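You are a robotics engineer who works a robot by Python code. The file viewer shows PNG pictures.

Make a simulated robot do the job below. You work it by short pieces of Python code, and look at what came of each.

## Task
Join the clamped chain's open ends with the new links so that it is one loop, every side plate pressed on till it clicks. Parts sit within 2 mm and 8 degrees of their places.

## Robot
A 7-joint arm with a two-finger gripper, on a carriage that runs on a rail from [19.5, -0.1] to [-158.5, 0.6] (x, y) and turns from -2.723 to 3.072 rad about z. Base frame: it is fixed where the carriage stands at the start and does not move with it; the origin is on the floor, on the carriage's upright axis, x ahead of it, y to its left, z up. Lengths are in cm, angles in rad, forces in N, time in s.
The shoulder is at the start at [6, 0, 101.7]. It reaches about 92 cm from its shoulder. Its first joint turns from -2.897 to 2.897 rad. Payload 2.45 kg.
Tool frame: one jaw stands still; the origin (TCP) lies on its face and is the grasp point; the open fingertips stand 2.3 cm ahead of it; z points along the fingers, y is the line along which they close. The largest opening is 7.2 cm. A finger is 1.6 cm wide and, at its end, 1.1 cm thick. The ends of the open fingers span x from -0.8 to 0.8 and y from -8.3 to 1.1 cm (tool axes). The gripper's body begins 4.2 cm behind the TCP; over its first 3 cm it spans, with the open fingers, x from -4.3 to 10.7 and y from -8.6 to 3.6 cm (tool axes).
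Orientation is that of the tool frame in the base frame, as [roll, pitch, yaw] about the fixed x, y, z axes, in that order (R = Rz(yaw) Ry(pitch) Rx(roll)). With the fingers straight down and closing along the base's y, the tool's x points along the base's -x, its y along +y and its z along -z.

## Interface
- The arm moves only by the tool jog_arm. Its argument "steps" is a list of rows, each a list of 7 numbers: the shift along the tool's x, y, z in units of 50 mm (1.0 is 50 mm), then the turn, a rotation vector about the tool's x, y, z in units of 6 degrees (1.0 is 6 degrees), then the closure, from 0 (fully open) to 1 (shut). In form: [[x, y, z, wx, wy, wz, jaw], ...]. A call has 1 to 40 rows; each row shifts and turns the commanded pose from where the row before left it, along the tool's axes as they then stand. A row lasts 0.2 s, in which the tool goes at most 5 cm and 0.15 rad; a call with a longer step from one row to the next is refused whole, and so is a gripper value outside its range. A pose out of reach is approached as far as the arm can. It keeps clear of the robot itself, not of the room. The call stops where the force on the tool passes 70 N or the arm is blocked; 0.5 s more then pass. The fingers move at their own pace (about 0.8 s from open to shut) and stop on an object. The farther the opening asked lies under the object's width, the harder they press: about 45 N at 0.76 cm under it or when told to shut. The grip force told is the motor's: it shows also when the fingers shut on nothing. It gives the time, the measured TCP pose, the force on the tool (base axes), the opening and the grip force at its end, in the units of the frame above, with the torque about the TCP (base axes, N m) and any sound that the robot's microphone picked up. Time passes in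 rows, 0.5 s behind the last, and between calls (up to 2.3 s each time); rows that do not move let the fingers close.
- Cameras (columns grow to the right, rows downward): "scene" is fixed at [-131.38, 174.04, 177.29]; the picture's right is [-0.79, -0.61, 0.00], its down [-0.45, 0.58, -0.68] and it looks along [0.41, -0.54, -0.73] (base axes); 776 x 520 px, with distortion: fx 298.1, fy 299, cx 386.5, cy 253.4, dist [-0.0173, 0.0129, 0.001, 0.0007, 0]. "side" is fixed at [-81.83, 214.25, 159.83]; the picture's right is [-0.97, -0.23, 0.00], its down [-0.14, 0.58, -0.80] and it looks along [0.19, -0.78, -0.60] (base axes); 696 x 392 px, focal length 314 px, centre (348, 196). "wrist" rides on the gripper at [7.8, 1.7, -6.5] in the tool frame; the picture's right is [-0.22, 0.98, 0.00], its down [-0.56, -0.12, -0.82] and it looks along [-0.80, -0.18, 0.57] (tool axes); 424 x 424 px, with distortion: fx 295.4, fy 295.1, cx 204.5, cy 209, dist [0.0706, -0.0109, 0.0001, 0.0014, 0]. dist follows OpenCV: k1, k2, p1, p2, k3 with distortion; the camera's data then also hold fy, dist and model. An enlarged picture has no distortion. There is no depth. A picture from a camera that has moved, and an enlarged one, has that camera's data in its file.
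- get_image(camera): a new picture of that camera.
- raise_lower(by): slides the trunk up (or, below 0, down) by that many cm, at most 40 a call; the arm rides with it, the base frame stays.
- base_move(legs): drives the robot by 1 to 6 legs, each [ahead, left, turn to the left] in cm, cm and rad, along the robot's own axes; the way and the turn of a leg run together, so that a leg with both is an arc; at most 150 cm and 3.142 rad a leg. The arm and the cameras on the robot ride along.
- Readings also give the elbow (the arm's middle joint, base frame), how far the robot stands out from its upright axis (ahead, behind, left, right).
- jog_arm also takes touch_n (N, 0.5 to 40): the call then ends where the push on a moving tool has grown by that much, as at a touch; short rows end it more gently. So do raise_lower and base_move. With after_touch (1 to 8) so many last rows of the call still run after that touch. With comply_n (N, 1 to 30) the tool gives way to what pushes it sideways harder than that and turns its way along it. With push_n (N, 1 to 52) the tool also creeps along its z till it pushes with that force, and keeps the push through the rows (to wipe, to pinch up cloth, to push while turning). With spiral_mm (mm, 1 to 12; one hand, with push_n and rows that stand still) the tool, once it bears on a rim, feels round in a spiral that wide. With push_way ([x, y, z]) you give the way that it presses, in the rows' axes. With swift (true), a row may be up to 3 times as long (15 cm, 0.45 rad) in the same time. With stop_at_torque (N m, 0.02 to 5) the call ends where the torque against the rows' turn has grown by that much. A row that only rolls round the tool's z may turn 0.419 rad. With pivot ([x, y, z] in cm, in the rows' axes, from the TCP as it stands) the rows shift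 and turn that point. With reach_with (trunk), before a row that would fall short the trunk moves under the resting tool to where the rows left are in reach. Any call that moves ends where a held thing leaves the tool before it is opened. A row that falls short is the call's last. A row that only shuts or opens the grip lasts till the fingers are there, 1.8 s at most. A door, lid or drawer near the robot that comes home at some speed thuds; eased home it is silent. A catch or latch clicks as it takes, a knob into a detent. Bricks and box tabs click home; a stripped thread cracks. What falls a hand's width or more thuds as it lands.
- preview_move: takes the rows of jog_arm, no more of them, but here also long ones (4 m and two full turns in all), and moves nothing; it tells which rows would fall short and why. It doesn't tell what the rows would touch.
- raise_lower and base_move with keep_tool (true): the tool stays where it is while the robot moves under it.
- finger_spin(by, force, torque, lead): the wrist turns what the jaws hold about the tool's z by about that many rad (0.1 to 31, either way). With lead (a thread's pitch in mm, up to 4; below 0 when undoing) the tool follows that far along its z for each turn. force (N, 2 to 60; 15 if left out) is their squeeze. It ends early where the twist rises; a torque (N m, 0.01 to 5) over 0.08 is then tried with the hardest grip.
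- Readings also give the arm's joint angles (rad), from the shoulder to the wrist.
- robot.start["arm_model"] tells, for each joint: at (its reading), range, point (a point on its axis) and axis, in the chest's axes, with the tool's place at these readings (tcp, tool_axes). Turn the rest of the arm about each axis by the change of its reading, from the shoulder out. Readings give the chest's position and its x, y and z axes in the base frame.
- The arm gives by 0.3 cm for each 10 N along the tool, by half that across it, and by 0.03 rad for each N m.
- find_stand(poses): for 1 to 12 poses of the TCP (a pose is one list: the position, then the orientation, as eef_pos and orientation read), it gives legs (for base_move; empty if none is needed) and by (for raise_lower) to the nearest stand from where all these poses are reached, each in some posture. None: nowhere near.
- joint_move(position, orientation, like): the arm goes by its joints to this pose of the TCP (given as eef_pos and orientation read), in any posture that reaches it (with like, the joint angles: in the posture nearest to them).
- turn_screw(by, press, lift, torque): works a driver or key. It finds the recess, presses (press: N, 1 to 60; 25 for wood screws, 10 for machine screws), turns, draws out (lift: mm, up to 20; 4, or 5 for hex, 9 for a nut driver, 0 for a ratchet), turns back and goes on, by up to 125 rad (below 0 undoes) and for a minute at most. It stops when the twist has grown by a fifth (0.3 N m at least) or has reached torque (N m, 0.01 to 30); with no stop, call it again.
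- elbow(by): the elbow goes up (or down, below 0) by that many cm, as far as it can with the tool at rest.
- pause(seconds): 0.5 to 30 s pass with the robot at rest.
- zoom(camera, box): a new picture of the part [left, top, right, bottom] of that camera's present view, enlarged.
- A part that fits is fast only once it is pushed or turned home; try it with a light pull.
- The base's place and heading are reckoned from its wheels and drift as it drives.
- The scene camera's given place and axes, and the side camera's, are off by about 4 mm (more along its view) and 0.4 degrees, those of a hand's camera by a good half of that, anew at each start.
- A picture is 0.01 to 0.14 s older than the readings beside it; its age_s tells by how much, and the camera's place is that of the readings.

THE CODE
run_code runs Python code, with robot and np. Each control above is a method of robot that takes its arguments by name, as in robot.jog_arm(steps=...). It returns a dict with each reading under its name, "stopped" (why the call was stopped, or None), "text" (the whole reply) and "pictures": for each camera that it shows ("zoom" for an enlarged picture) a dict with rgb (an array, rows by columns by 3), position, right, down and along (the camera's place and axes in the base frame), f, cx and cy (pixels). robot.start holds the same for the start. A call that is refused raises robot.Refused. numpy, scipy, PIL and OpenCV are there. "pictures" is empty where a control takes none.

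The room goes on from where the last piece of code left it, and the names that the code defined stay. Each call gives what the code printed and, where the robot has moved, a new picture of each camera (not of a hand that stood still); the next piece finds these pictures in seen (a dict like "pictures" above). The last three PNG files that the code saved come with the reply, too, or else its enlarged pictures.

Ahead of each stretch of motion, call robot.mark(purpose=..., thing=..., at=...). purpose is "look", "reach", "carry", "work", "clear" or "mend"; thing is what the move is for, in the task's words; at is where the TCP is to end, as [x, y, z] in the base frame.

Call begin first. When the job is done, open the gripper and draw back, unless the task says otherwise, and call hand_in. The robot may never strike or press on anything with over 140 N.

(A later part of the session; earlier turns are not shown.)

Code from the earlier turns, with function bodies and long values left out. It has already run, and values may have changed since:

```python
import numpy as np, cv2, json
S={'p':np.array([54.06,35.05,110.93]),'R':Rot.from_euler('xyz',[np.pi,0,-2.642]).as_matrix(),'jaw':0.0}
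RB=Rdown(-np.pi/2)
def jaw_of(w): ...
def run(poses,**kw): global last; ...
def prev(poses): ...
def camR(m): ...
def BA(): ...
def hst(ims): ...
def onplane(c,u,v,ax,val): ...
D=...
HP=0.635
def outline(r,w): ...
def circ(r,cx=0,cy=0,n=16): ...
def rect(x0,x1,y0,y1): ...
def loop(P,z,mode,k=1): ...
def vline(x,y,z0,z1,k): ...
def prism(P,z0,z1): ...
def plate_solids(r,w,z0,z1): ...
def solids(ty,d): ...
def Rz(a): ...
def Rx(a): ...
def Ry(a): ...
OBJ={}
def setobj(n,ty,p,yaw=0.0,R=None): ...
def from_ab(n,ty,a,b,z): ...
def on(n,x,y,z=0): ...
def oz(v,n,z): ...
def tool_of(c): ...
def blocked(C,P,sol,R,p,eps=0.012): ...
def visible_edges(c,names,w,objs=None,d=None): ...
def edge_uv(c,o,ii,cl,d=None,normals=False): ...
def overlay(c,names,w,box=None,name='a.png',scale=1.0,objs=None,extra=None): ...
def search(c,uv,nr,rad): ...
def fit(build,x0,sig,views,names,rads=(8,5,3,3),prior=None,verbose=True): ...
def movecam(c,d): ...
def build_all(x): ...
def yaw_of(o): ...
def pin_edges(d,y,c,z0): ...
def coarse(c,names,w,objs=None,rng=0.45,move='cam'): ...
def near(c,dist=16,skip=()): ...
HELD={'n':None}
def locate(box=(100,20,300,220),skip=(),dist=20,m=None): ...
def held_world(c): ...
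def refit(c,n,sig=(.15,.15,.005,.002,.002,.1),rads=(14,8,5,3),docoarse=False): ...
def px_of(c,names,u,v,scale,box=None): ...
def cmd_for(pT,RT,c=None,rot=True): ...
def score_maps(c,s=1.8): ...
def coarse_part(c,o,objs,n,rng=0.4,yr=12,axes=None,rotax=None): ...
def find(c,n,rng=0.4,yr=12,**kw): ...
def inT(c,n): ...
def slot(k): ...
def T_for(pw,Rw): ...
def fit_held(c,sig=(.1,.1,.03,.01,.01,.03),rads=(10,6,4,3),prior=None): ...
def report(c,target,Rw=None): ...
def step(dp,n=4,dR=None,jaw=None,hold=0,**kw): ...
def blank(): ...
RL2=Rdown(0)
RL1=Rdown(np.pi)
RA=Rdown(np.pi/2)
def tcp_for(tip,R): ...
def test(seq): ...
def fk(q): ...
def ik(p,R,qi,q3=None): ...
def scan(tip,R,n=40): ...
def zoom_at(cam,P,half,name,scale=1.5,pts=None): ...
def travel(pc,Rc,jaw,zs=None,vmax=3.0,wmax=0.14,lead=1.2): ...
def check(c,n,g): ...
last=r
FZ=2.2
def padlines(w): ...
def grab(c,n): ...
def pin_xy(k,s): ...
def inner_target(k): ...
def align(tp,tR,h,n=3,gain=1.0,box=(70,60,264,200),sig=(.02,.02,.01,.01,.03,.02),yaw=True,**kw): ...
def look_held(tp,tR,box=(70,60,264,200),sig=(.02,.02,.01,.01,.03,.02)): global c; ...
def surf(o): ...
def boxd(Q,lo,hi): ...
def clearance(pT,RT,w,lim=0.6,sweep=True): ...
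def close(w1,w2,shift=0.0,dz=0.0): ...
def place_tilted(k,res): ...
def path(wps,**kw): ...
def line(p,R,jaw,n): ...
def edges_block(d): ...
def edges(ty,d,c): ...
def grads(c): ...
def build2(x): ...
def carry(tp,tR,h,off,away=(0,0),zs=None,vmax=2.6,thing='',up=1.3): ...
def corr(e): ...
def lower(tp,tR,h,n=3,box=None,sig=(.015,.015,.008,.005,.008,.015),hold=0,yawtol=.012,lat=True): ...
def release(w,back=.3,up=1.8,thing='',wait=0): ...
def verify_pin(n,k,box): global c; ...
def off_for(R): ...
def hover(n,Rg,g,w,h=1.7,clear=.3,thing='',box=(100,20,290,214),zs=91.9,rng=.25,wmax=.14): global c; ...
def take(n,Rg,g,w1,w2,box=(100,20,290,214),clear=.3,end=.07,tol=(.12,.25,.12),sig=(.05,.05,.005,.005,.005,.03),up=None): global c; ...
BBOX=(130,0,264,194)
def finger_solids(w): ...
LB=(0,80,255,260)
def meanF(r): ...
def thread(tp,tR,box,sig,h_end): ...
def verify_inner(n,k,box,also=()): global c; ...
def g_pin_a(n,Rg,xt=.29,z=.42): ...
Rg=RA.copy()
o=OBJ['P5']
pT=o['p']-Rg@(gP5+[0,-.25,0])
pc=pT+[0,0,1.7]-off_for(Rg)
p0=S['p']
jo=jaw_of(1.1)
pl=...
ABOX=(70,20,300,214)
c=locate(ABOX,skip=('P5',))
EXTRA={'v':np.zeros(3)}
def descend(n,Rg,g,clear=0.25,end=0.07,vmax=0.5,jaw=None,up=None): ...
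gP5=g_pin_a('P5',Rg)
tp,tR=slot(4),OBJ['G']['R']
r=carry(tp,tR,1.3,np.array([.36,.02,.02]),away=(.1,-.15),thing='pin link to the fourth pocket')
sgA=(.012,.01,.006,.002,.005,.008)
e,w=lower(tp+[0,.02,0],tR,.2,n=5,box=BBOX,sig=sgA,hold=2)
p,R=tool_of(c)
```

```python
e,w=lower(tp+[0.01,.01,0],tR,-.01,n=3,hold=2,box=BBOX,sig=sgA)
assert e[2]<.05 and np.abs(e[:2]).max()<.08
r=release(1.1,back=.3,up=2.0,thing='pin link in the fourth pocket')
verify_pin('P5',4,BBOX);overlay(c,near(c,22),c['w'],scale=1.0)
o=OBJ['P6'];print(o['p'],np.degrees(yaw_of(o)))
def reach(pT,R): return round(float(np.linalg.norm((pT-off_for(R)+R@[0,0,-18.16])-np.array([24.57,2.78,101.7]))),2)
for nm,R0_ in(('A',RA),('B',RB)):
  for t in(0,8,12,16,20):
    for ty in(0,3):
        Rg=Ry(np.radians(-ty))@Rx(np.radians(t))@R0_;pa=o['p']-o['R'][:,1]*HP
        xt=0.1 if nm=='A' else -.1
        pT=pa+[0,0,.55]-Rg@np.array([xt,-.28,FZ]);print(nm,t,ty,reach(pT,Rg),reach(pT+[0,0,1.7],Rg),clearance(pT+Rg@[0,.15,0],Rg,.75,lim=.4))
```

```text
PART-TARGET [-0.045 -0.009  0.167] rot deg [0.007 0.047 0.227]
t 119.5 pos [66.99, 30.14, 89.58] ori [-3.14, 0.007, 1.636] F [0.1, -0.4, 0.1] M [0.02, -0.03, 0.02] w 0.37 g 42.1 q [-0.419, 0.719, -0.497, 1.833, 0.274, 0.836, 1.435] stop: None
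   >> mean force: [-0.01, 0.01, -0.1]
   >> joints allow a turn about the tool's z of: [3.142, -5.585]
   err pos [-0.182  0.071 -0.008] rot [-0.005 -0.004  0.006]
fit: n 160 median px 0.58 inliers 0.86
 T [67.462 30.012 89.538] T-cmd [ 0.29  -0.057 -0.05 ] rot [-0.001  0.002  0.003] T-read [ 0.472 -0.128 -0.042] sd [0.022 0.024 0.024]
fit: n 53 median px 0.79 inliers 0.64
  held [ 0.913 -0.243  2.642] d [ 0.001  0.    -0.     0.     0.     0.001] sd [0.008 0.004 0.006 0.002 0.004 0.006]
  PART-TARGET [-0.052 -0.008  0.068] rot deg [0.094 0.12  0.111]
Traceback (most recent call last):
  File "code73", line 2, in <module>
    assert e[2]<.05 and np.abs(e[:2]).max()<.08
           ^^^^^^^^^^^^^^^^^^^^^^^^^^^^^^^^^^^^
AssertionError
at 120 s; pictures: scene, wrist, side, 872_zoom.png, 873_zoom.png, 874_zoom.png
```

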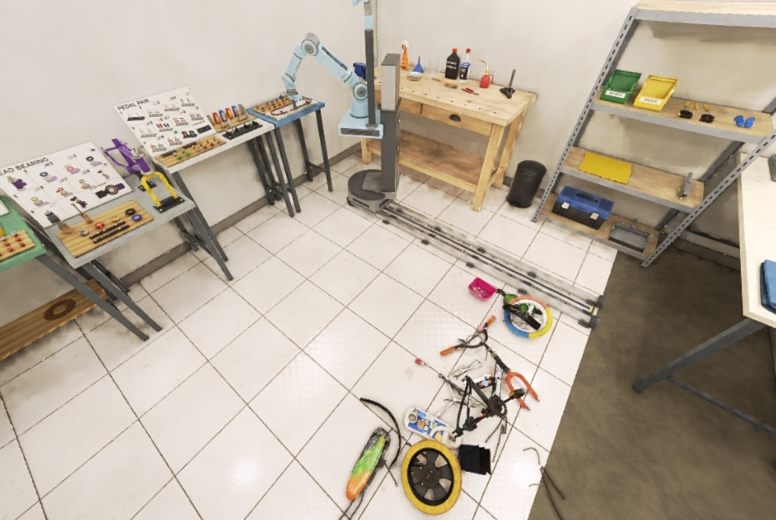

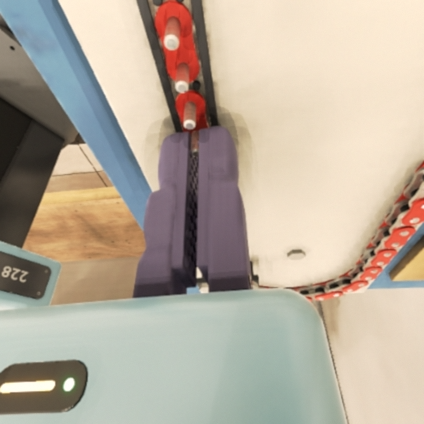

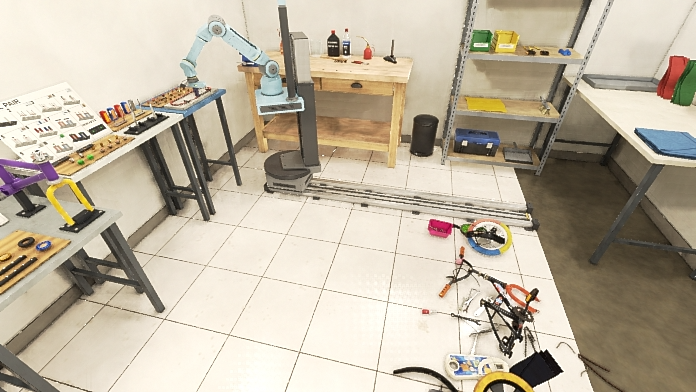

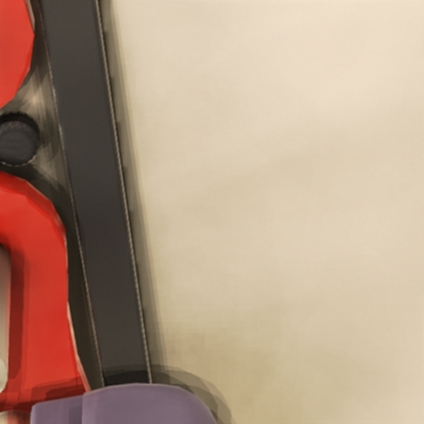

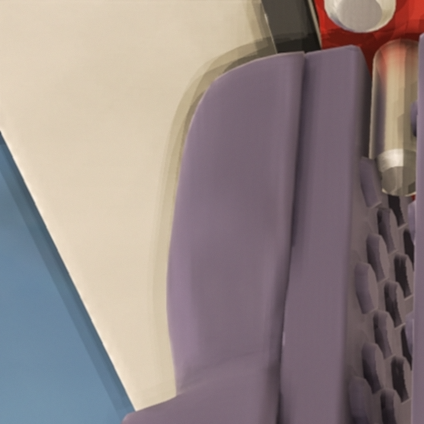

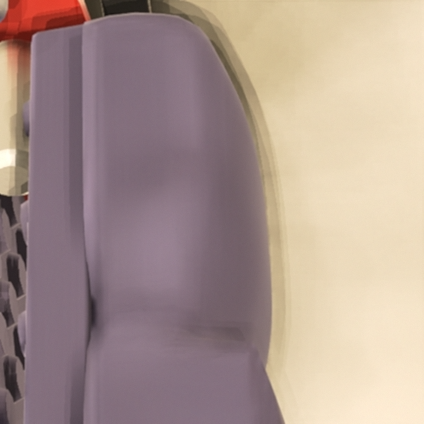

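```python
r=step([.035,0,-.08],n=2,hold=2);e,w=look_held(tp,tR,BBOX,sgA)
overlay(c,near(c,22),c['w'],box=(900,300,1500,1000),scale=1.3,name='b.png')
assert e[2]<.05 and np.abs(e[:2]).max()<.08
r=release(1.1,back=.3,up=2.0,thing='pin link in the fourth pocket')
verify_pin('P5',4,BBOX);overlay(c,near(c,22),c['w'],scale=1.0)
o=OBJ['P6'];print(o['p'],np.degrees(yaw_of(o)))
def reach(pT,R): return round(float(np.linalg.norm((pT-off_for(R)+R@[0,0,-18.16])-np.array([24.57,2.78,101.7]))),2)
for nm,R0_ in(('A',RA),('B',RB)):
  for t in(0,8,12,16,20):
    for ty in(0,3):
        Rg=Ry(np.radians(-ty))@Rx(np.radians(t))@R0_;pa=o['p']-o['R'][:,1]*HP
        xt=0.1 if nm=='A' else -.1
        pT=pa+[0,0,.55]-Rg@np.array([xt,-.28,FZ]);print(nm,t,ty,reach(pT,Rg),reach(pT+[0,0,1.7],Rg),clearance(pT+Rg@[0,.15,0],Rg,.75,lim=.4))
```

```text
t 120.4 pos [67.23, 30.11, 89.48] ori [-3.139, 0.004, 1.635] F [-0.7, 1.7, 0.5] M [0.05, 0.02, 0.02] w 0.37 g 41.8 q [-0.415, 0.721, -0.496, 1.831, 0.276, 0.834, 1.433] stop: None
   >> mean force: [-1.15, 1.93, 0.57]
   >> joints allow a turn about the tool's z of: [3.142, -5.585]
   err pos [ 0.023  0.041 -0.028] rot [-0.002 -0.003  0.005]
fit: n 161 median px 0.57 inliers 0.82
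 T [67.498 29.989 89.467] T-cmd [ 0.291 -0.081 -0.04 ] rot [ 0.    -0.     0.003] T-read [ 0.268 -0.121 -0.013] sd [0.022 0.024 0.024]
fit: n 56 median px 0.76 inliers 0.75
  held [ 0.915 -0.243  2.641] d [ 0.002  0.001 -0.     0.     0.     0.001] sd [0.008 0.004 0.006 0.002 0.004 0.005]
  PART-TARGET [-0.001 -0.017 -0.002] rot deg [0.167 0.025 0.05 ]
t 122.2 pos [67.41, 30.17, 91.52] ori [-3.139, 0.004, 1.635] F [0.1, 0.3, -0.3] M [0.02, -0.01, -0.01] w 1.09 g 0.0 q [-0.426, 0.695, -0.517, 1.812, 0.237, 0.888, 1.435] stop: None
   >> joints allow a turn about the tool's z of: [3.142, -5.411]
   err pos [-0.096  0.083  0.014] rot [-0.002 -0.003  0.005]
fit: n 205 median px 0.53 inliers 0.68
 T [67.783 30.007 91.424] T-cmd [ 0.276 -0.08  -0.082] rot [-0.001  0.001  0.004] T-read [ 0.373 -0.163 -0.096] sd [0.027 0.022 0.034]
fit: n 97 median px 0.39 inliers 0.9
  P5 [67.16  30.926 86.832] yaw -1.78 up [-0.001  0.001  1.   ] moved [-0.007  0.007  0.004] sd [0.005 0.013 0.018 0.007 0.006 0.004]
  total move [-0.027  0.027  0.004]
  off the pocket by [-0.027  0.027  0.004]
fit: n 97 median px 0.38 inliers 0.91
  P5 [67.158 30.925 86.829] yaw -1.77 up [-0.  0.  1.] moved [-0.001 -0.001  0.   ] sd [0.003 0.006 0.005 0.002 0.002 0.004]
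[90.173 39.12  85.819] 6.492924606192247
A 0 0 74.82 74.95 [('b6', 'mov', -0.03), ('P6', 'fix', 0.18), ('P6', 'mov', 0.19)]
A 0 3 73.89 74.02 [('b6', 'mov', -0.08), ('P6', 'fix', 0.14), ('P6', 'mov', 0.18)]
A 8 0 73.5 73.63 [('b6', 'mov', -0.03), ('P6', 'fix', 0.18), ('P6', 'mov', 0.19)]
A 8 3 72.56 72.69 [('b6', 'mov', -0.08), ('P6', 'fix', 0.14), ('P6', 'mov', 0.18)]
A 12 0 72.87 72.99 [('b6', 'mov', -0.03), ('P6', 'fix', 0.18), ('P6', 'mov', 0.19)]
A 12 3 71.93 72.06 [('b6', 'mov', -0.08), ('P6', 'fix', 0.14), ('P6', 'mov', 0.18)]
A 16 0 72.26 72.38 [('b6', 'mov', -0.03), ('P6', 'fix', 0.18), ('P6', 'mov', 0.19)]
A 16 3 71.33 71.45 [('b6', 'mov', -0.08), ('P6', 'fix', 0.14), ('P6', 'mov', 0.18)]
A 20 0 71.69 71.79 [('b6', 'mov', -0.03), ('P6', 'fix', 0.18), ('P6', 'mov', 0.19)]
A 20 3 70.77 70.88 [('b6', 'mov', -0.08), ('P6', 'fix', 0.14), ('P6', 'mov', 0.18)]
B 0 0 74.65 74.79 [('b6', 'fix', -0.02), ('P6', 'fix', 0.18), ('P6', 'mov', 0.19)]
B 0 3 73.72 73.85 [('b6', 'fix', -0.07), ('P6', 'fix', 0.17), ('P6', 'mov', 0.15)]
B 8 0 73.32 73.46 [('b6', 'fix', -0.02), ('P6', 'fix', 0.18), ('P6', 'mov', 0.19)]
B 8 3 72.38 72.52 [('b6', 'fix', -0.07), ('P6', 'fix', 0.17), ('P6', 'mov', 0.15)]
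B 12 0 72.69 72.82 [('b6', 'fix', -0.02), ('P6', 'fix', 0.18), ('P6', 'mov', 0.19)]
B 12 3 71.75 71.88 [('b6', 'fix', -0.07), ('P6', 'fix', 0.17), ('P6', 'mov', 0.15)]
B 16 0 72.08 72.2 [('b6', 'fix', -0.02), ('P6', 'fix', 0.18), ('P6', 'mov', 0.19)]
B 16 3 71.15 71.27 [('b6', 'fix', -0.07), ('P6', 'fix', 0.17), ('P6', 'mov', 0.15)]
B 20 0 71.5 71.61 [('b6', 'fix', -0.02), ('P6', 'fix', 0.18), ('P6', 'mov', 0.19)]
B 20 3 70.59 70.7 [('b6', 'fix', -0.07), ('P6', 'fix', 0.17), ('P6', 'mov', 0.15)]
at 122 s; pictures: scene, wrist, side, b.png, a.png
```

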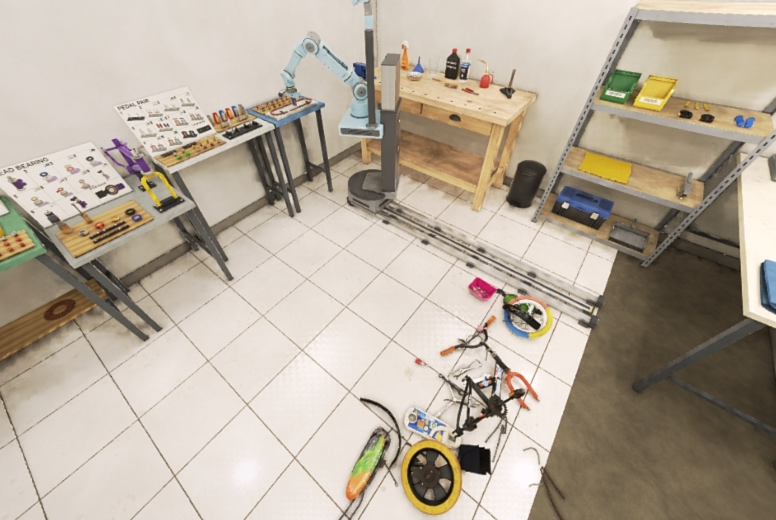

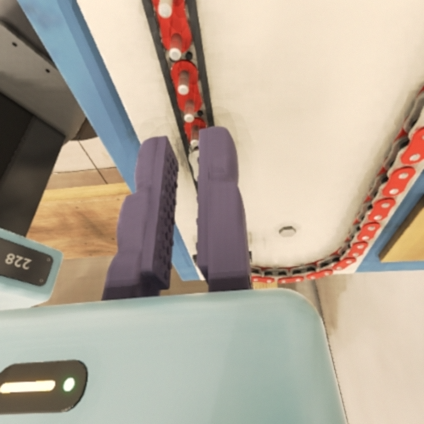

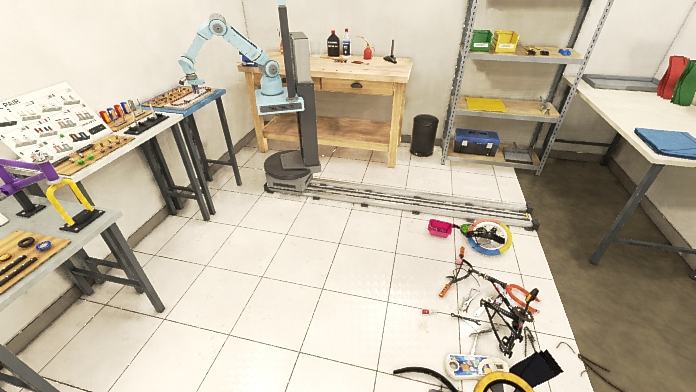

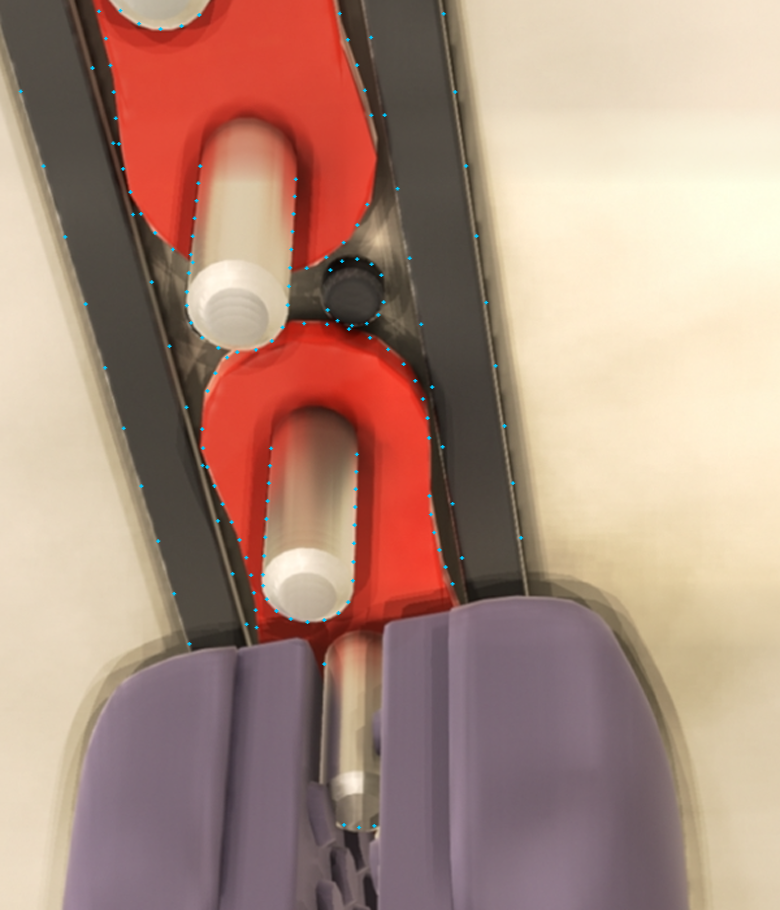

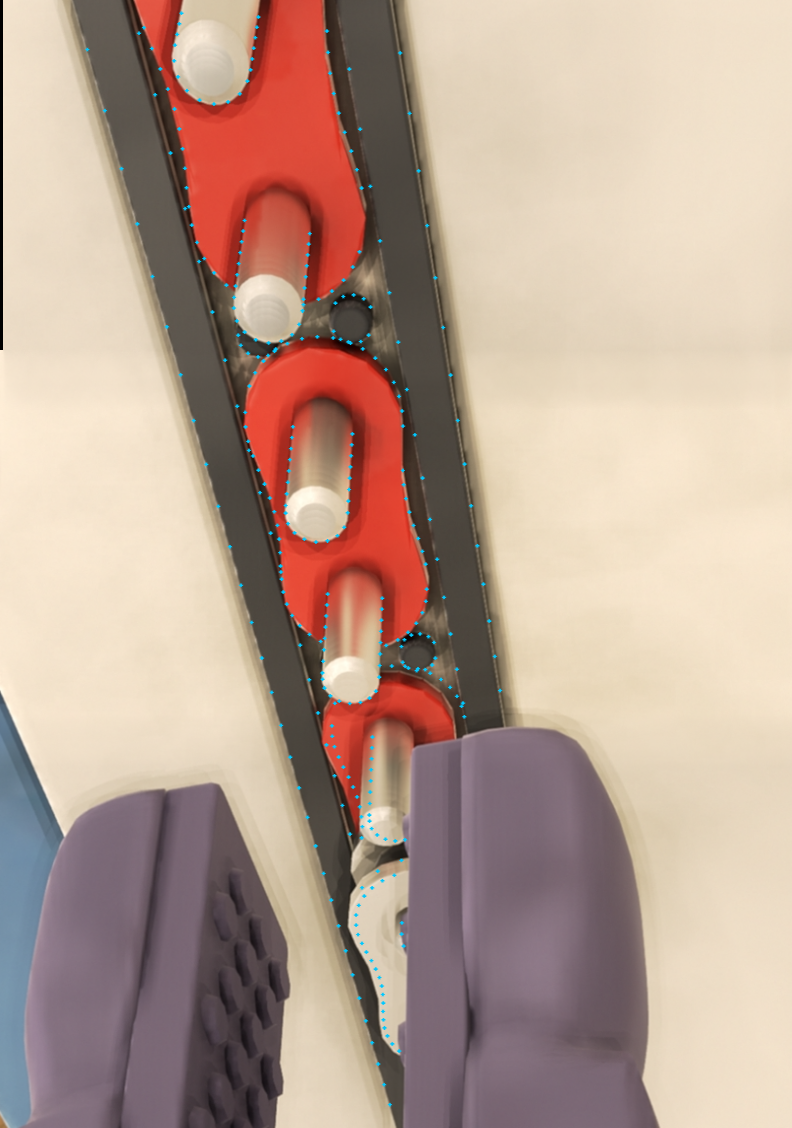

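```python
import inspect
for n,o in OBJ.items():
    if o['ty']!='block': print(n,o['ty'],o['p'],round(np.degrees(yaw_of(o)),1))
print(D)
```

```text
G guide [67.182 29.63  86.828] -0.2
Bd none [88.419 29.542 85.819] -0.2
EA pin [67.149 20.74  86.828] -0.2
EB pin [67.215 38.519 86.828] -0.2
IA inner [67.144 19.47  86.978] -0.2
IB inner [67.219 39.789 86.978] -0.2
SA side [67.139 18.2   87.794] -0.2
SB side [67.224 41.059 87.794] -0.2
P1 pin [67.22  25.798 86.828] -0.3
P4 pin [67.193 33.498 86.828] -0.9
P5 pin [67.158 30.925 86.829] -1.8
P6 pin [90.173 39.12  85.819] 6.5
P2 pin [67.195 23.251 86.828] -0.8
I2 inner [90.121 19.743 85.819] -5.8
I3 inner [67.176 22.005 86.969] -1.6
I6 inner [85.169 45.654 85.819] -10.0
I4 inner [67.237 27.066 86.978] 0.1
S2 side [93.16  17.784 87.22 ] -0.2
S3 side [93.168 22.484 87.22 ] -0.4
S5 side [92.94  31.821 87.22 ] 4.6
S7 side [93.227 41.277 87.22 ] -0.7
I1 inner [67.226 24.521 86.978] -0.3
I5 inner [89.853 35.001 85.819] -11.1
I7 inner [89.454 44.671 85.819] -3.9
S1 side [89.793 14.609 85.819] 12.5
S4 side [90.498 24.621 85.819] -7.0
S6 side [94.566 36.987 85.819] 14.4
S8 side [93.24  45.969 87.22 ] -0.8
P3 pin [67.223 28.357 86.828] 0.8
{'ro': 0.517821604659474, 'wo': 0.44184003559266133, 't': 0.14541434035687445, 'ri': 0.5839459006051059, 'wi': 0.4968481818524283, 'hi': 0.7735306545623624, 'rp': 0.19450385103506915, 'hp': 1.2052637229297731, 'rt': 0.13, 'ch': 0.065, 'rh': 0.212301207012481, 'rr': 0.396, 'bx': 0.3462468495582746, 'by': 0.8080591167942713, 'bh': 1.401294997830387, 'rd': 0.13203676862498867, 'hd': 0.09778772017279946, 'dx': 0.3001575385808375, 'gi': 0.5672645572874372, 'go': 0.8545198732133042, 'hr': 0.09466867287374689}
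at 122 s; pictures: none, as the robot has not moved
```

```python
from PIL import Image
r=robot.get_image(camera='wrist');im=r['pictures']['wrist']['rgb'];Image.fromarray(im).resize((848,848)).save('w.png')
zoom_at('scene',np.array([85,30,86.]),14,'s.png') if False else None
print(S, last['joint angles'])
```

```text
{'p': array([67.506, 30.087, 91.506]), 'R': array([[-0.059,  0.998, -0.005],
       [ 0.998,  0.059, -0.002],
       [-0.001, -0.006, -1.   ]]), 'jaw': 0.8472222222222222} [-0.426, 0.695, -0.517, 1.812, 0.237, 0.888, 1.435]
at 122 s; pictures: w.png
```

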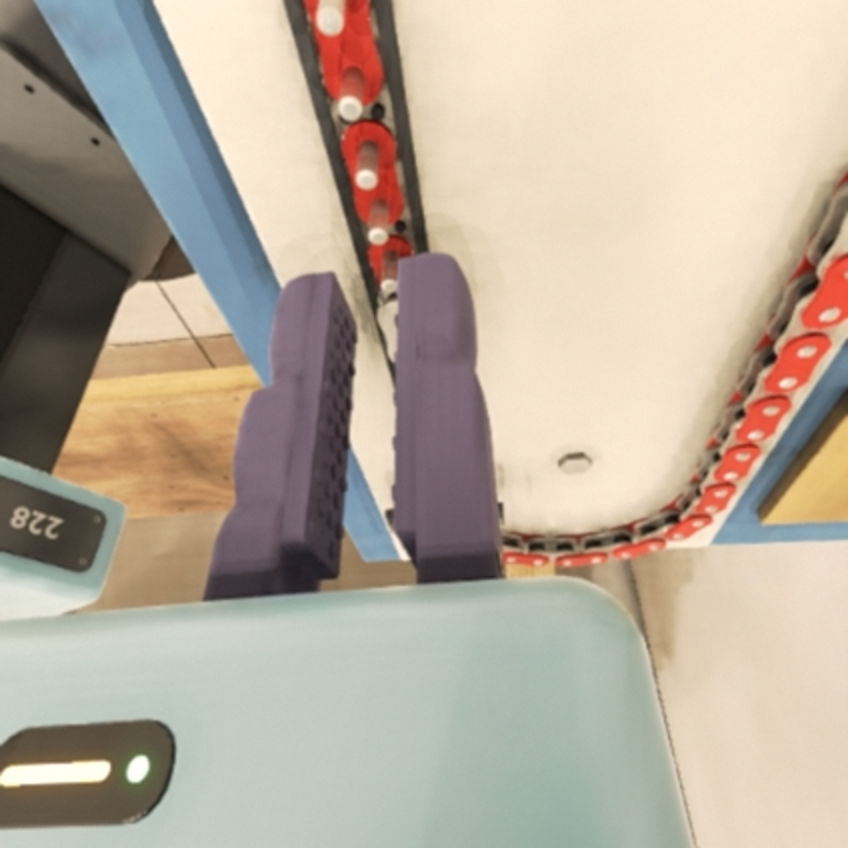

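```python
def R_len(n,th,base=None):
    base=RL1 if base is None else base
    return Rz(yaw_of(OBJ[n]))@Ry(-np.radians(th))@base
def g_len(Rg,y,z,x=.02): return np.array([x,y,FZ])+Rg.T@np.array([0,0,-z])
for n,y,z,w in(('P6',-.9,.93,2.6),('I2',-1.278,.55,3.2),('I5',-1.278,.55,3.2),('I7',-1.278,.55,3.2),('I6',-1.278,.55,3.2)):
    for th in(0,6,10,14,18):
        Rg=R_len(n,th);g=g_len(Rg,y,z);pT=OBJ[n]['p']-Rg@(g+[0,-.3,0])
        print(n,th,reach(pT,Rg),reach(pT+[0,0,1.7],Rg),clearance(pT,Rg,w))
print(RL1,RL2)
```

```text
P6 0 75.51 75.65 [('P6', 'fix', 0.31), ('I5', 'mov', 0.34)]
P6 6 73.55 73.7 [('b6', 'fix', 0.58), ('P6', 'fix', 0.31), ('I5', 'mov', 0.32)]
P6 10 72.26 72.4 [('b6', 'fix', 0.54), ('P6', 'fix', 0.31), ('I5', 'mov', 0.31)]
P6 14 70.98 71.12 [('b6', 'fix', 0.51), ('P6', 'fix', 0.31), ('I5', 'mov', 0.31)]
P6 18 69.72 69.85 [('b6', 'fix', 0.47), ('P6', 'fix', 0.31), ('I5', 'mov', 0.31)]
I2 0 68.27 68.41 [('I2', 'fix', 0.3), ('I2', 'mov', 0.46)]
I2 6 66.29 66.44 [('I2', 'fix', 0.3), ('I2', 'mov', 0.46)]
I2 10 64.98 65.13 [('I2', 'fix', 0.3), ('I2', 'mov', 0.46)]
I2 14 63.68 63.82 [('I2', 'fix', 0.3), ('I2', 'mov', 0.46)]
I2 18 62.4 62.54 [('I2', 'fix', 0.3), ('I2', 'mov', 0.46)]
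I5 0 73.74 73.87 [('b5', 'mov', -0.04), ('P6', 'fix', 0.54), ('I5', 'fix', 0.3), ('I5', 'mov', 0.46)]
I5 6 72.08 72.21 [('b5', 'mov', -0.05), ('P6', 'fix', 0.51), ('I5', 'fix', 0.3), ('I5', 'mov', 0.46)]
I5 10 70.99 71.12 [('b5', 'mov', -0.07), ('P6', 'fix', 0.5), ('I5', 'fix', 0.3), ('I5', 'mov', 0.46)]
I5 14 69.91 70.04 [('b5', 'mov', -0.07), ('P6', 'fix', 0.48), ('I5', 'fix', 0.3), ('I5', 'mov', 0.46)]
I5 18 68.86 68.98 [('b5', 'mov', -0.08), ('b6', 'fix', 0.57), ('P6', 'fix', 0.46), ('I5', 'fix', 0.3), ('I5', 'mov', 0.46)]
I7 0 78.17 78.3 [('b7', 'mov', -0.17), ('I7', 'fix', 0.3), ('I7', 'mov', 0.46)]
I7 6 76.49 76.62 [('b7', 'mov', -0.18), ('I7', 'fix', 0.3), ('I7', 'mov', 0.46)]
I7 10 75.39 75.52 [('b7', 'mov', -0.18), ('I7', 'fix', 0.3), ('I7', 'mov', 0.46)]
I7 14 74.3 74.43 [('b7', 'mov', -0.19), ('I7', 'fix', 0.3), ('I7', 'mov', 0.46)]
I7 18 73.24 73.36 [('b7', 'mov', -0.19), ('I7', 'fix', 0.3), ('I7', 'mov', 0.46)]
I6 0 75.34 75.47 [('I6', 'fix', 0.3), ('I6', 'mov', 0.46)]
I6 6 73.88 74.01 [('I6', 'fix', 0.3), ('I6', 'mov', 0.46)]
I6 10 72.92 73.05 [('I6', 'fix', 0.3), ('I6', 'mov', 0.46)]
I6 14 71.99 72.11 [('I6', 'fix', 0.3), ('I6', 'mov', 0.46)]
I6 18 71.08 71.19 [('I6', 'fix', 0.3), ('I6', 'mov', 0.46)]
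[[-1.  0.  0.]
 [ 0.  1.  0.]
 [ 0.  0. -1.]] [[ 1.  0.  0.]
 [ 0. -1. -0.]
 [ 0.  0. -1.]]
at 122 s; pictures: none, as the robot has not moved
```

```python
Rg=R_len('P6',10);g=g_len(Rg,-.9,.93)
hover('P6',Rg,g,2.4,h=1.7,clear=.33,thing='pin link',box=LB)
overlay(c,near(c,22),c['w'],None,0.7,'a.png');print(check(c,'P6',g))
```

```text
clearance [('b6', 'fix', 0.56), ('P6', 'fix', 0.34), ('P6', 'mov', 0.4), ('I5', 'mov', 0.54)]
t 125.6 pos [89.3, 40.4, 90.69] ori [-3.139, 0.172, -3.025] F [0.2, -0.6, -0.3] M [-0.03, -0.04, 0.01] w 2.43 g 0.2 q [-0.08, 1.23, -0.15, 0.56, -0.332, 1.419, -0.003] stop: None
   >> joints allow a turn about the tool's z of: [3.142, -3.142]
   err pos [-0.202  0.144  0.035] rot [-0.003  0.002  0.003]
fit: n 301 median px 0.6 inliers 0.76
 T [89.463 40.403 90.567] T-cmd [-0.039  0.147 -0.088] rot [-0.007  0.002  0.002] T-read [ 0.163  0.003 -0.123] sd [0.014 0.018 0.021]
fit: n 77 median px 0.31 inliers 0.97
  P6 [90.185 39.124 85.819] yaw 6.32 up [-0.  0.  1.] moved [ 0.002 -0.006  0.   ] sd [0.008 0.004 0.005 0.002 0.002 0.009]
  total move [0.012 0.004 0.   ]
Traceback (most recent call last):
  File "code80", line 3, in <module>
    overlay(c,near(c,22),c['w'],None,0.7,'a.png');print(check(c,'P6',g))
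    ~~~~~~~^^^^^^^^^^^^^^^^^^^^^^^^^^^^^^^^^^^^^^
  File "code18", line 124, in overlay
    l,t,r_,b=[int(v) for v in box];l=max(l,0);t=max(t,0);im=cv2.resize(c['rgb'][t:b,l:r_],None,fx=scale,fy=scale,interpolation=cv2.INTER_CUBIC if scale>1 else cv2.INTER_AREA)
                                                                                                                                                  ^^^^^^^
TypeError: '>' not supported between instances of 'str' and 'int'
at 126 s; pictures: scene, wrist, side, 903_zoom.png, 904_zoom.png, 905_zoom.png
```

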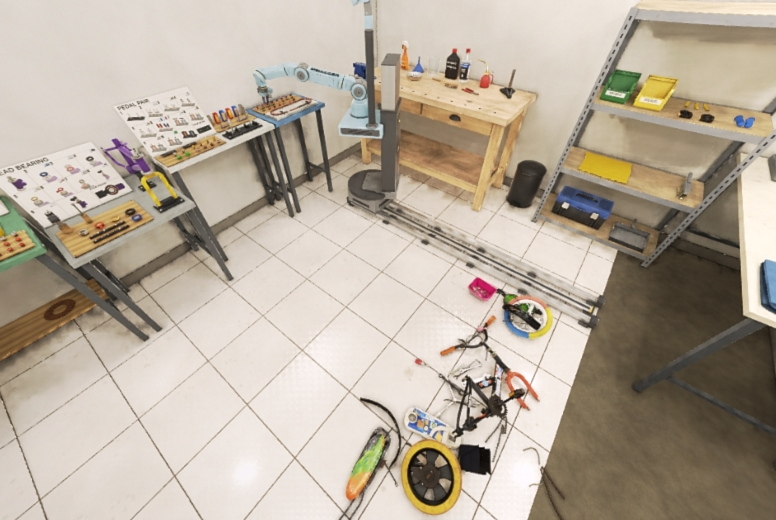

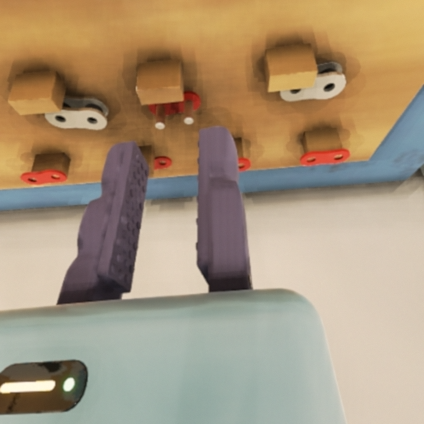

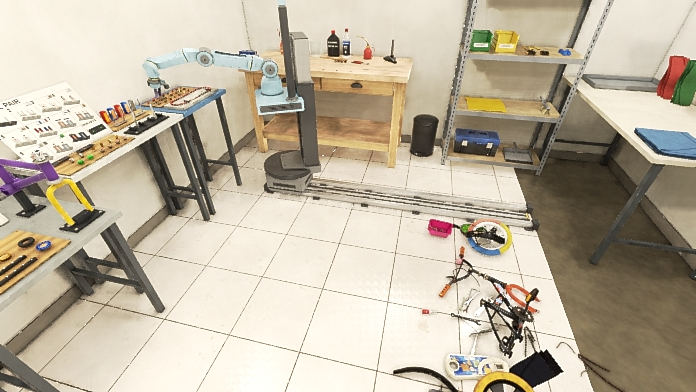

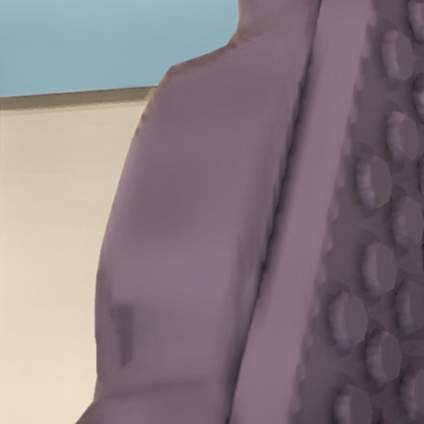

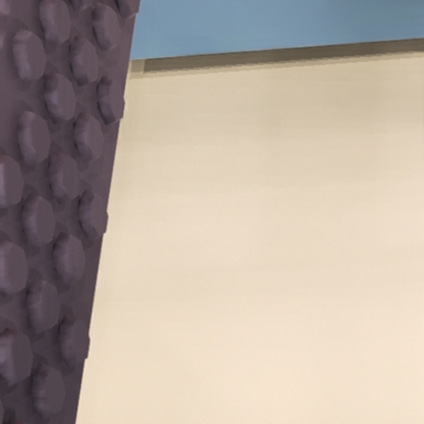

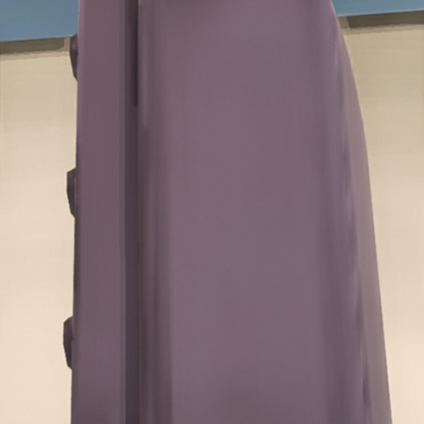

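```python
c=locate((0,30,370,200),skip=('P6','I7','I5','S8','S6','S7'))
for n in('P6','I5','I7','S8','S7','S6','S5'): find(c,n,rng=.3,yr=6)
def ov(scale=.7,box=None,name='a.png',dist=22): overlay(c,near(c,dist),c['w'],box,name,scale)
ov(.7);print(check(c,'P6',g))
```

```text
fit: n 244 median px 0.79 inliers 0.76
 T [89.485 40.39  90.586] T-cmd [-0.017  0.133 -0.069] rot [-0.006  0.006  0.002] T-read [ 0.185 -0.01  -0.104] sd [0.014 0.014 0.014]
fit: n 77 median px 0.33 inliers 1.0
  P6 [90.207 39.112 85.819] yaw 6.12 up [-0.  0.  1.] moved [0.001 0.008 0.   ] sd [0.008 0.004 0.005 0.002 0.002 0.009]
  total move [ 0.021 -0.012  0.   ]
fit: n 106 median px 0.44 inliers 0.92
  I5 [89.87  34.979 85.819] yaw -10.99 up [-0.  0.  1.] moved [-0.003 -0.001  0.   ] sd [0.006 0.005 0.005 0.002 0.002 0.007]
  total move [ 0.017 -0.021  0.   ]
fit: n 80 median px 0.38 inliers 0.96
  I7 [89.49  44.674 85.819] yaw -4.18 up [-0. -0.  1.] moved [-0.004  0.003  0.   ] sd [0.006 0.005 0.005 0.002 0.002 0.007]
  total move [0.036 0.003 0.   ]
fit: n 88 median px 0.57 inliers 0.89
  S8 [93.268 45.972 87.22 ] yaw -0.58 up [0. 0. 1.] moved [ 0.008  0.003 -0.   ] sd [0.009 0.006 0.005 0.002 0.002 0.01 ]
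  total move [ 0.028  0.003 -0.   ]
fit: n 8 median px 0.37 inliers 0.88
  S7 [93.166 41.266 87.22 ] yaw -6.76 up [0. 0. 1.] moved [-0.001  0.008 -0.   ] sd [0.061 0.014 0.005 0.002 0.002 0.085]
  total move [-0.061 -0.012 -0.   ]
fit: n 41 median px 0.59 inliers 0.88
  S6 [94.551 36.969 85.819] yaw 11.83 up [0. 0. 1.] moved [ 0.005  0.002 -0.   ] sd [0.027 0.01  0.005 0.002 0.002 0.045]
  total move [-0.015 -0.018 -0.   ]
fit: n 88 median px 0.69 inliers 0.86
  S5 [92.944 31.812 87.22 ] yaw 4.72 up [ 0. -0.  1.] moved [ 0.004 -0.009 -0.   ] sd [0.01  0.009 0.005 0.002 0.002 0.01 ]
  total move [ 0.004 -0.009 -0.   ]
  in tool [ 0.236 -1.326  4.802] minus grip [ 0.054 -0.426  1.686]
(array([ 0.236, -1.326,  4.802]), array([[-0.986, -0.009, -0.167],
       [-0.009,  1.   , -0.005],
       [ 0.167, -0.004, -0.986]]))
at 126 s; pictures: a.png
```

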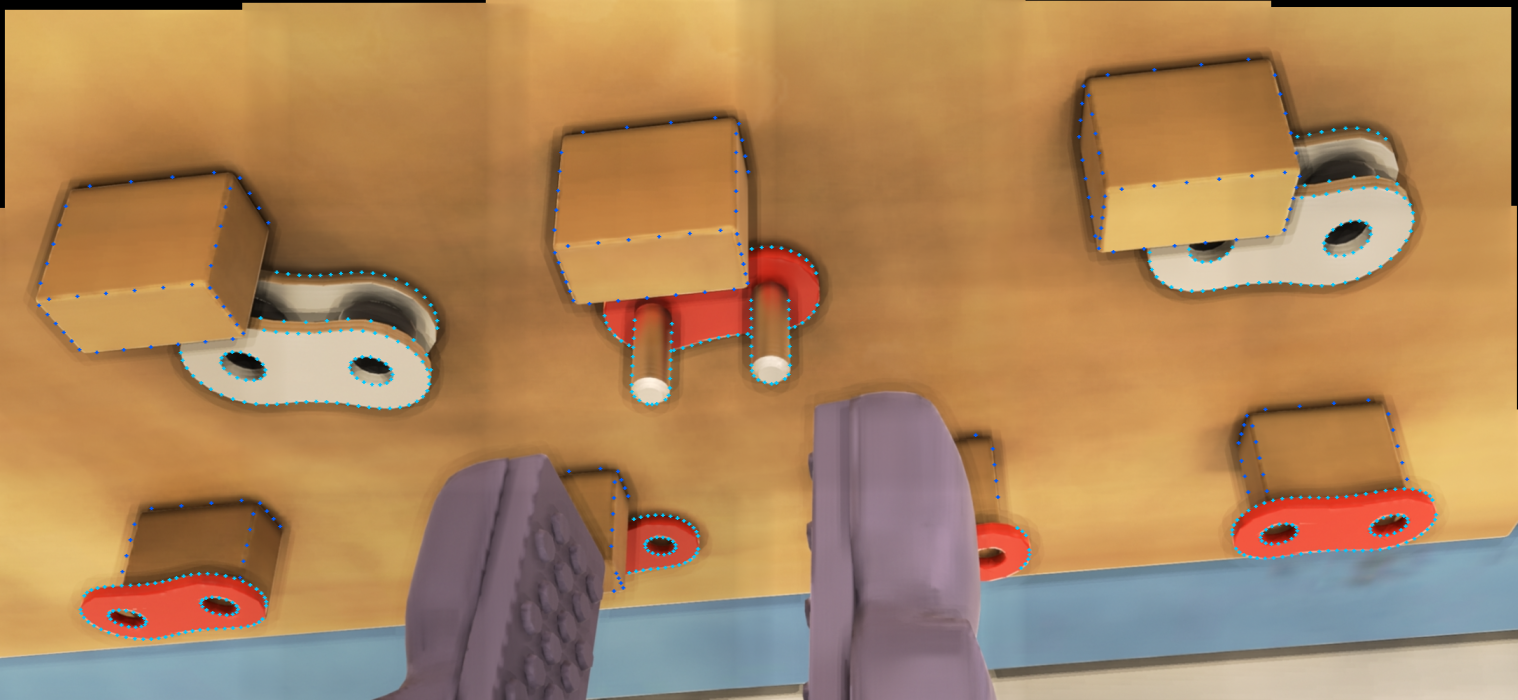

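```python
setobj('S7','side',[93.25,41.28,87.22],np.radians(-.7));setobj('S6','side',[94.56,36.98,85.819],np.radians(13.5))
g=g_len(Rg,-.9,.95);LBOX=(70,70,264,200)
take('P6',Rg,g,1.95,1.25,box=(10,60,330,200),clear=.3,end=.07)
ov(1.0,(600,500,1500,1200))
```

```text
t 127.5 pos [89.66, 39.97, 89.06] ori [-3.141, 0.171, -3.027] F [0.3, -1.1, 0.7] M [-0.01, 0.02, 0.0] w 2.43 g 0.1 q [-0.072, 1.255, -0.147, 0.553, -0.323, 1.393, 0.003] stop: None
   >> joints allow a turn about the tool's z of: [3.142, -3.142]
   err pos [-0.091  0.041  0.052] rot [-0.001  0.003  0.001]
fit: n 359 median px 0.67 inliers 0.77
 T [89.853 40.119 88.951] T-cmd [ 0.102  0.19  -0.058] rot [-0.005  0.004  0.   ] T-read [ 0.193  0.149 -0.109] sd [0.008 0.011 0.011]
fit: n 60 median px 0.28 inliers 0.98
  P6 [90.203 39.109 85.82 ] yaw 6.31 up [-0.  0.  1.] moved [-0.013  0.007  0.   ] sd [0.008 0.004 0.005 0.002 0.002 0.01 ]
  total move [-0.003 -0.003  0.   ]
  in tool [ 0.3  -1.03  3.13] minus grip [ 0.115 -0.13  -0.006]
t 128.7 pos [89.66, 39.95, 89.07] ori [-3.141, 0.171, -3.027] F [-0.1, 0.8, 0.7] M [-0.01, 0.0, -0.03] w 1.52 g 16.6 q [-0.072, 1.255, -0.147, 0.553, -0.323, 1.393, 0.003] stop: None
   >> mean force: [0.04, 0.12, 0.19]
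   >> joints allow a turn about the tool's z of: [3.142, -3.142]
   err pos [-0.091  0.021  0.062] rot [-0.001  0.003  0.001]
fit: n 322 median px 0.6 inliers 0.8
 T [89.862 40.096 88.95 ] T-cmd [ 0.111  0.167 -0.058] rot [-0.005  0.004  0.   ] T-read [ 0.202  0.146 -0.12 ] sd [0.009 0.011 0.012]
fit: n 50 median px 0.47 inliers 0.9
  P6 [90.199 39.209 85.82 ] yaw 6.13 up [-0.001 -0.001  1.   ] moved [ 0.009 -0.01   0.   ] sd [0.009 0.005 0.005 0.004 0.005 0.011]
  in tool [ 0.298 -0.905  3.129] minus grip [ 0.113 -0.005 -0.007]
at 129 s; pictures: scene, wrist, side, a.png
```

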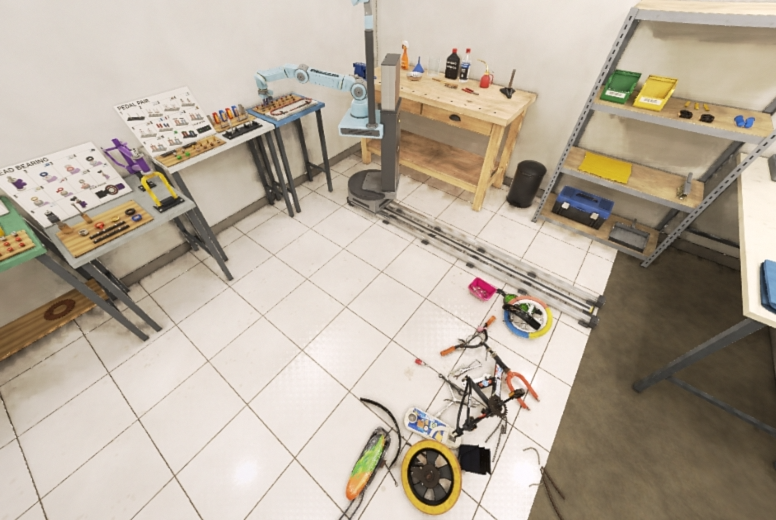

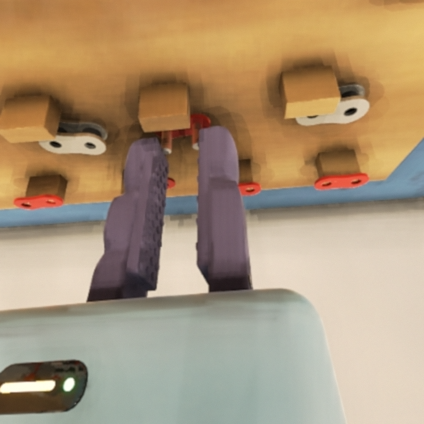

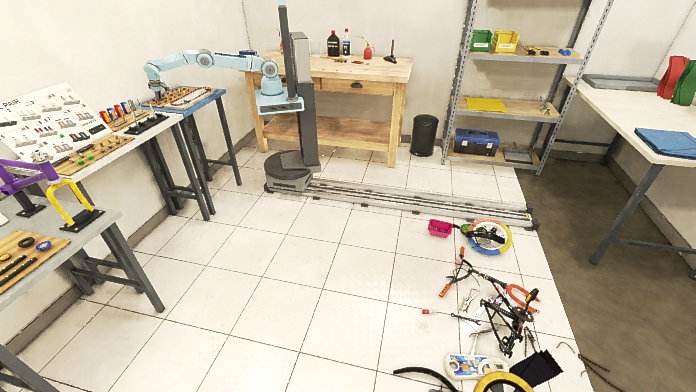

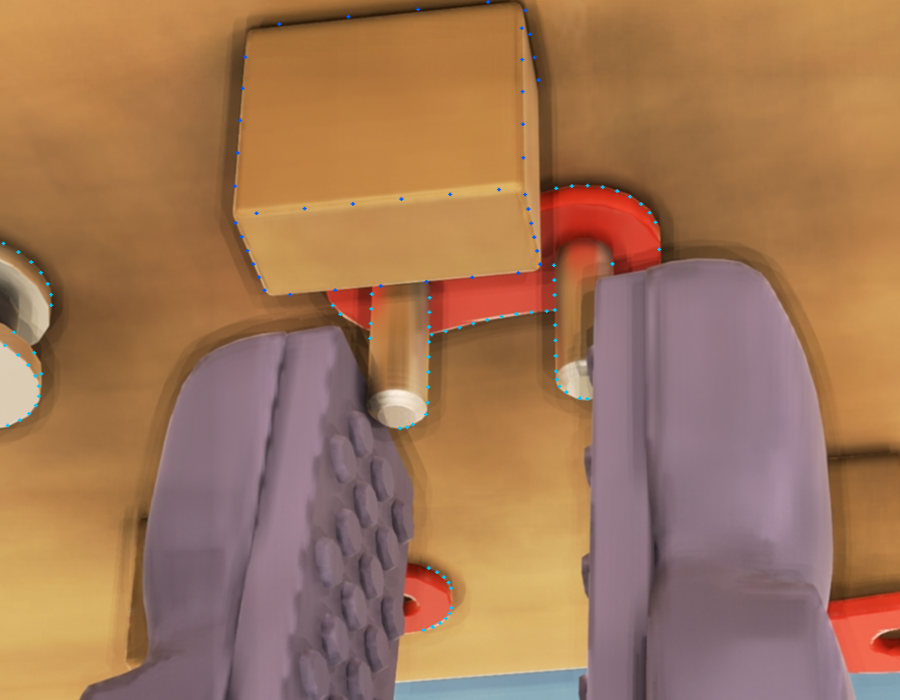

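```python
tp=slot(6)+[0,.03,0];tR=OBJ['G']['R']
carry(tp,tR,1.8,off_for(Rg),thing='pin link')
L1BOX=(10,60,330,200);sgL=(.03,.015,.02,.01,.04,.03)
e,w=look_held(tp,tR,L1BOX,sgL);ov(.8)
```

```text
t 131.8 pos [66.86, 36.93, 92.01] ori [-3.137, 0.165, -3.133] F [-0.7, 0.4, 0.2] M [0.01, -0.03, 0.01] w 1.52 g 16.7 q [-0.36, 0.663, -0.204, 1.766, -0.15, 0.693, 0.496] stop: None
   >> joints allow a turn about the tool's z of: [4.538, -4.189]
   err pos [0.062 0.044 0.216] rot [0.001 0.004 0.005]
fit: n 515 median px 0.54 inliers 0.7
 T [66.936 36.944 91.811] T-cmd [0.138 0.057 0.017] rot [-0.002  0.004  0.005] T-read [ 0.076  0.014 -0.199] sd [0.022 0.023 0.022]
fit: n 68 median px 0.67 inliers 0.91
  held [ 0.296 -0.903  3.135] d [-0.002  0.003  0.006 -0.002  0.01   0.008] sd [0.013 0.006 0.016 0.007 0.01  0.01 ]
  PART-TARGET [-0.04   0.011  1.848] rot deg [ 0.082  0.805 -0.178]
at 132 s; pictures: scene, wrist, side, a.png
```

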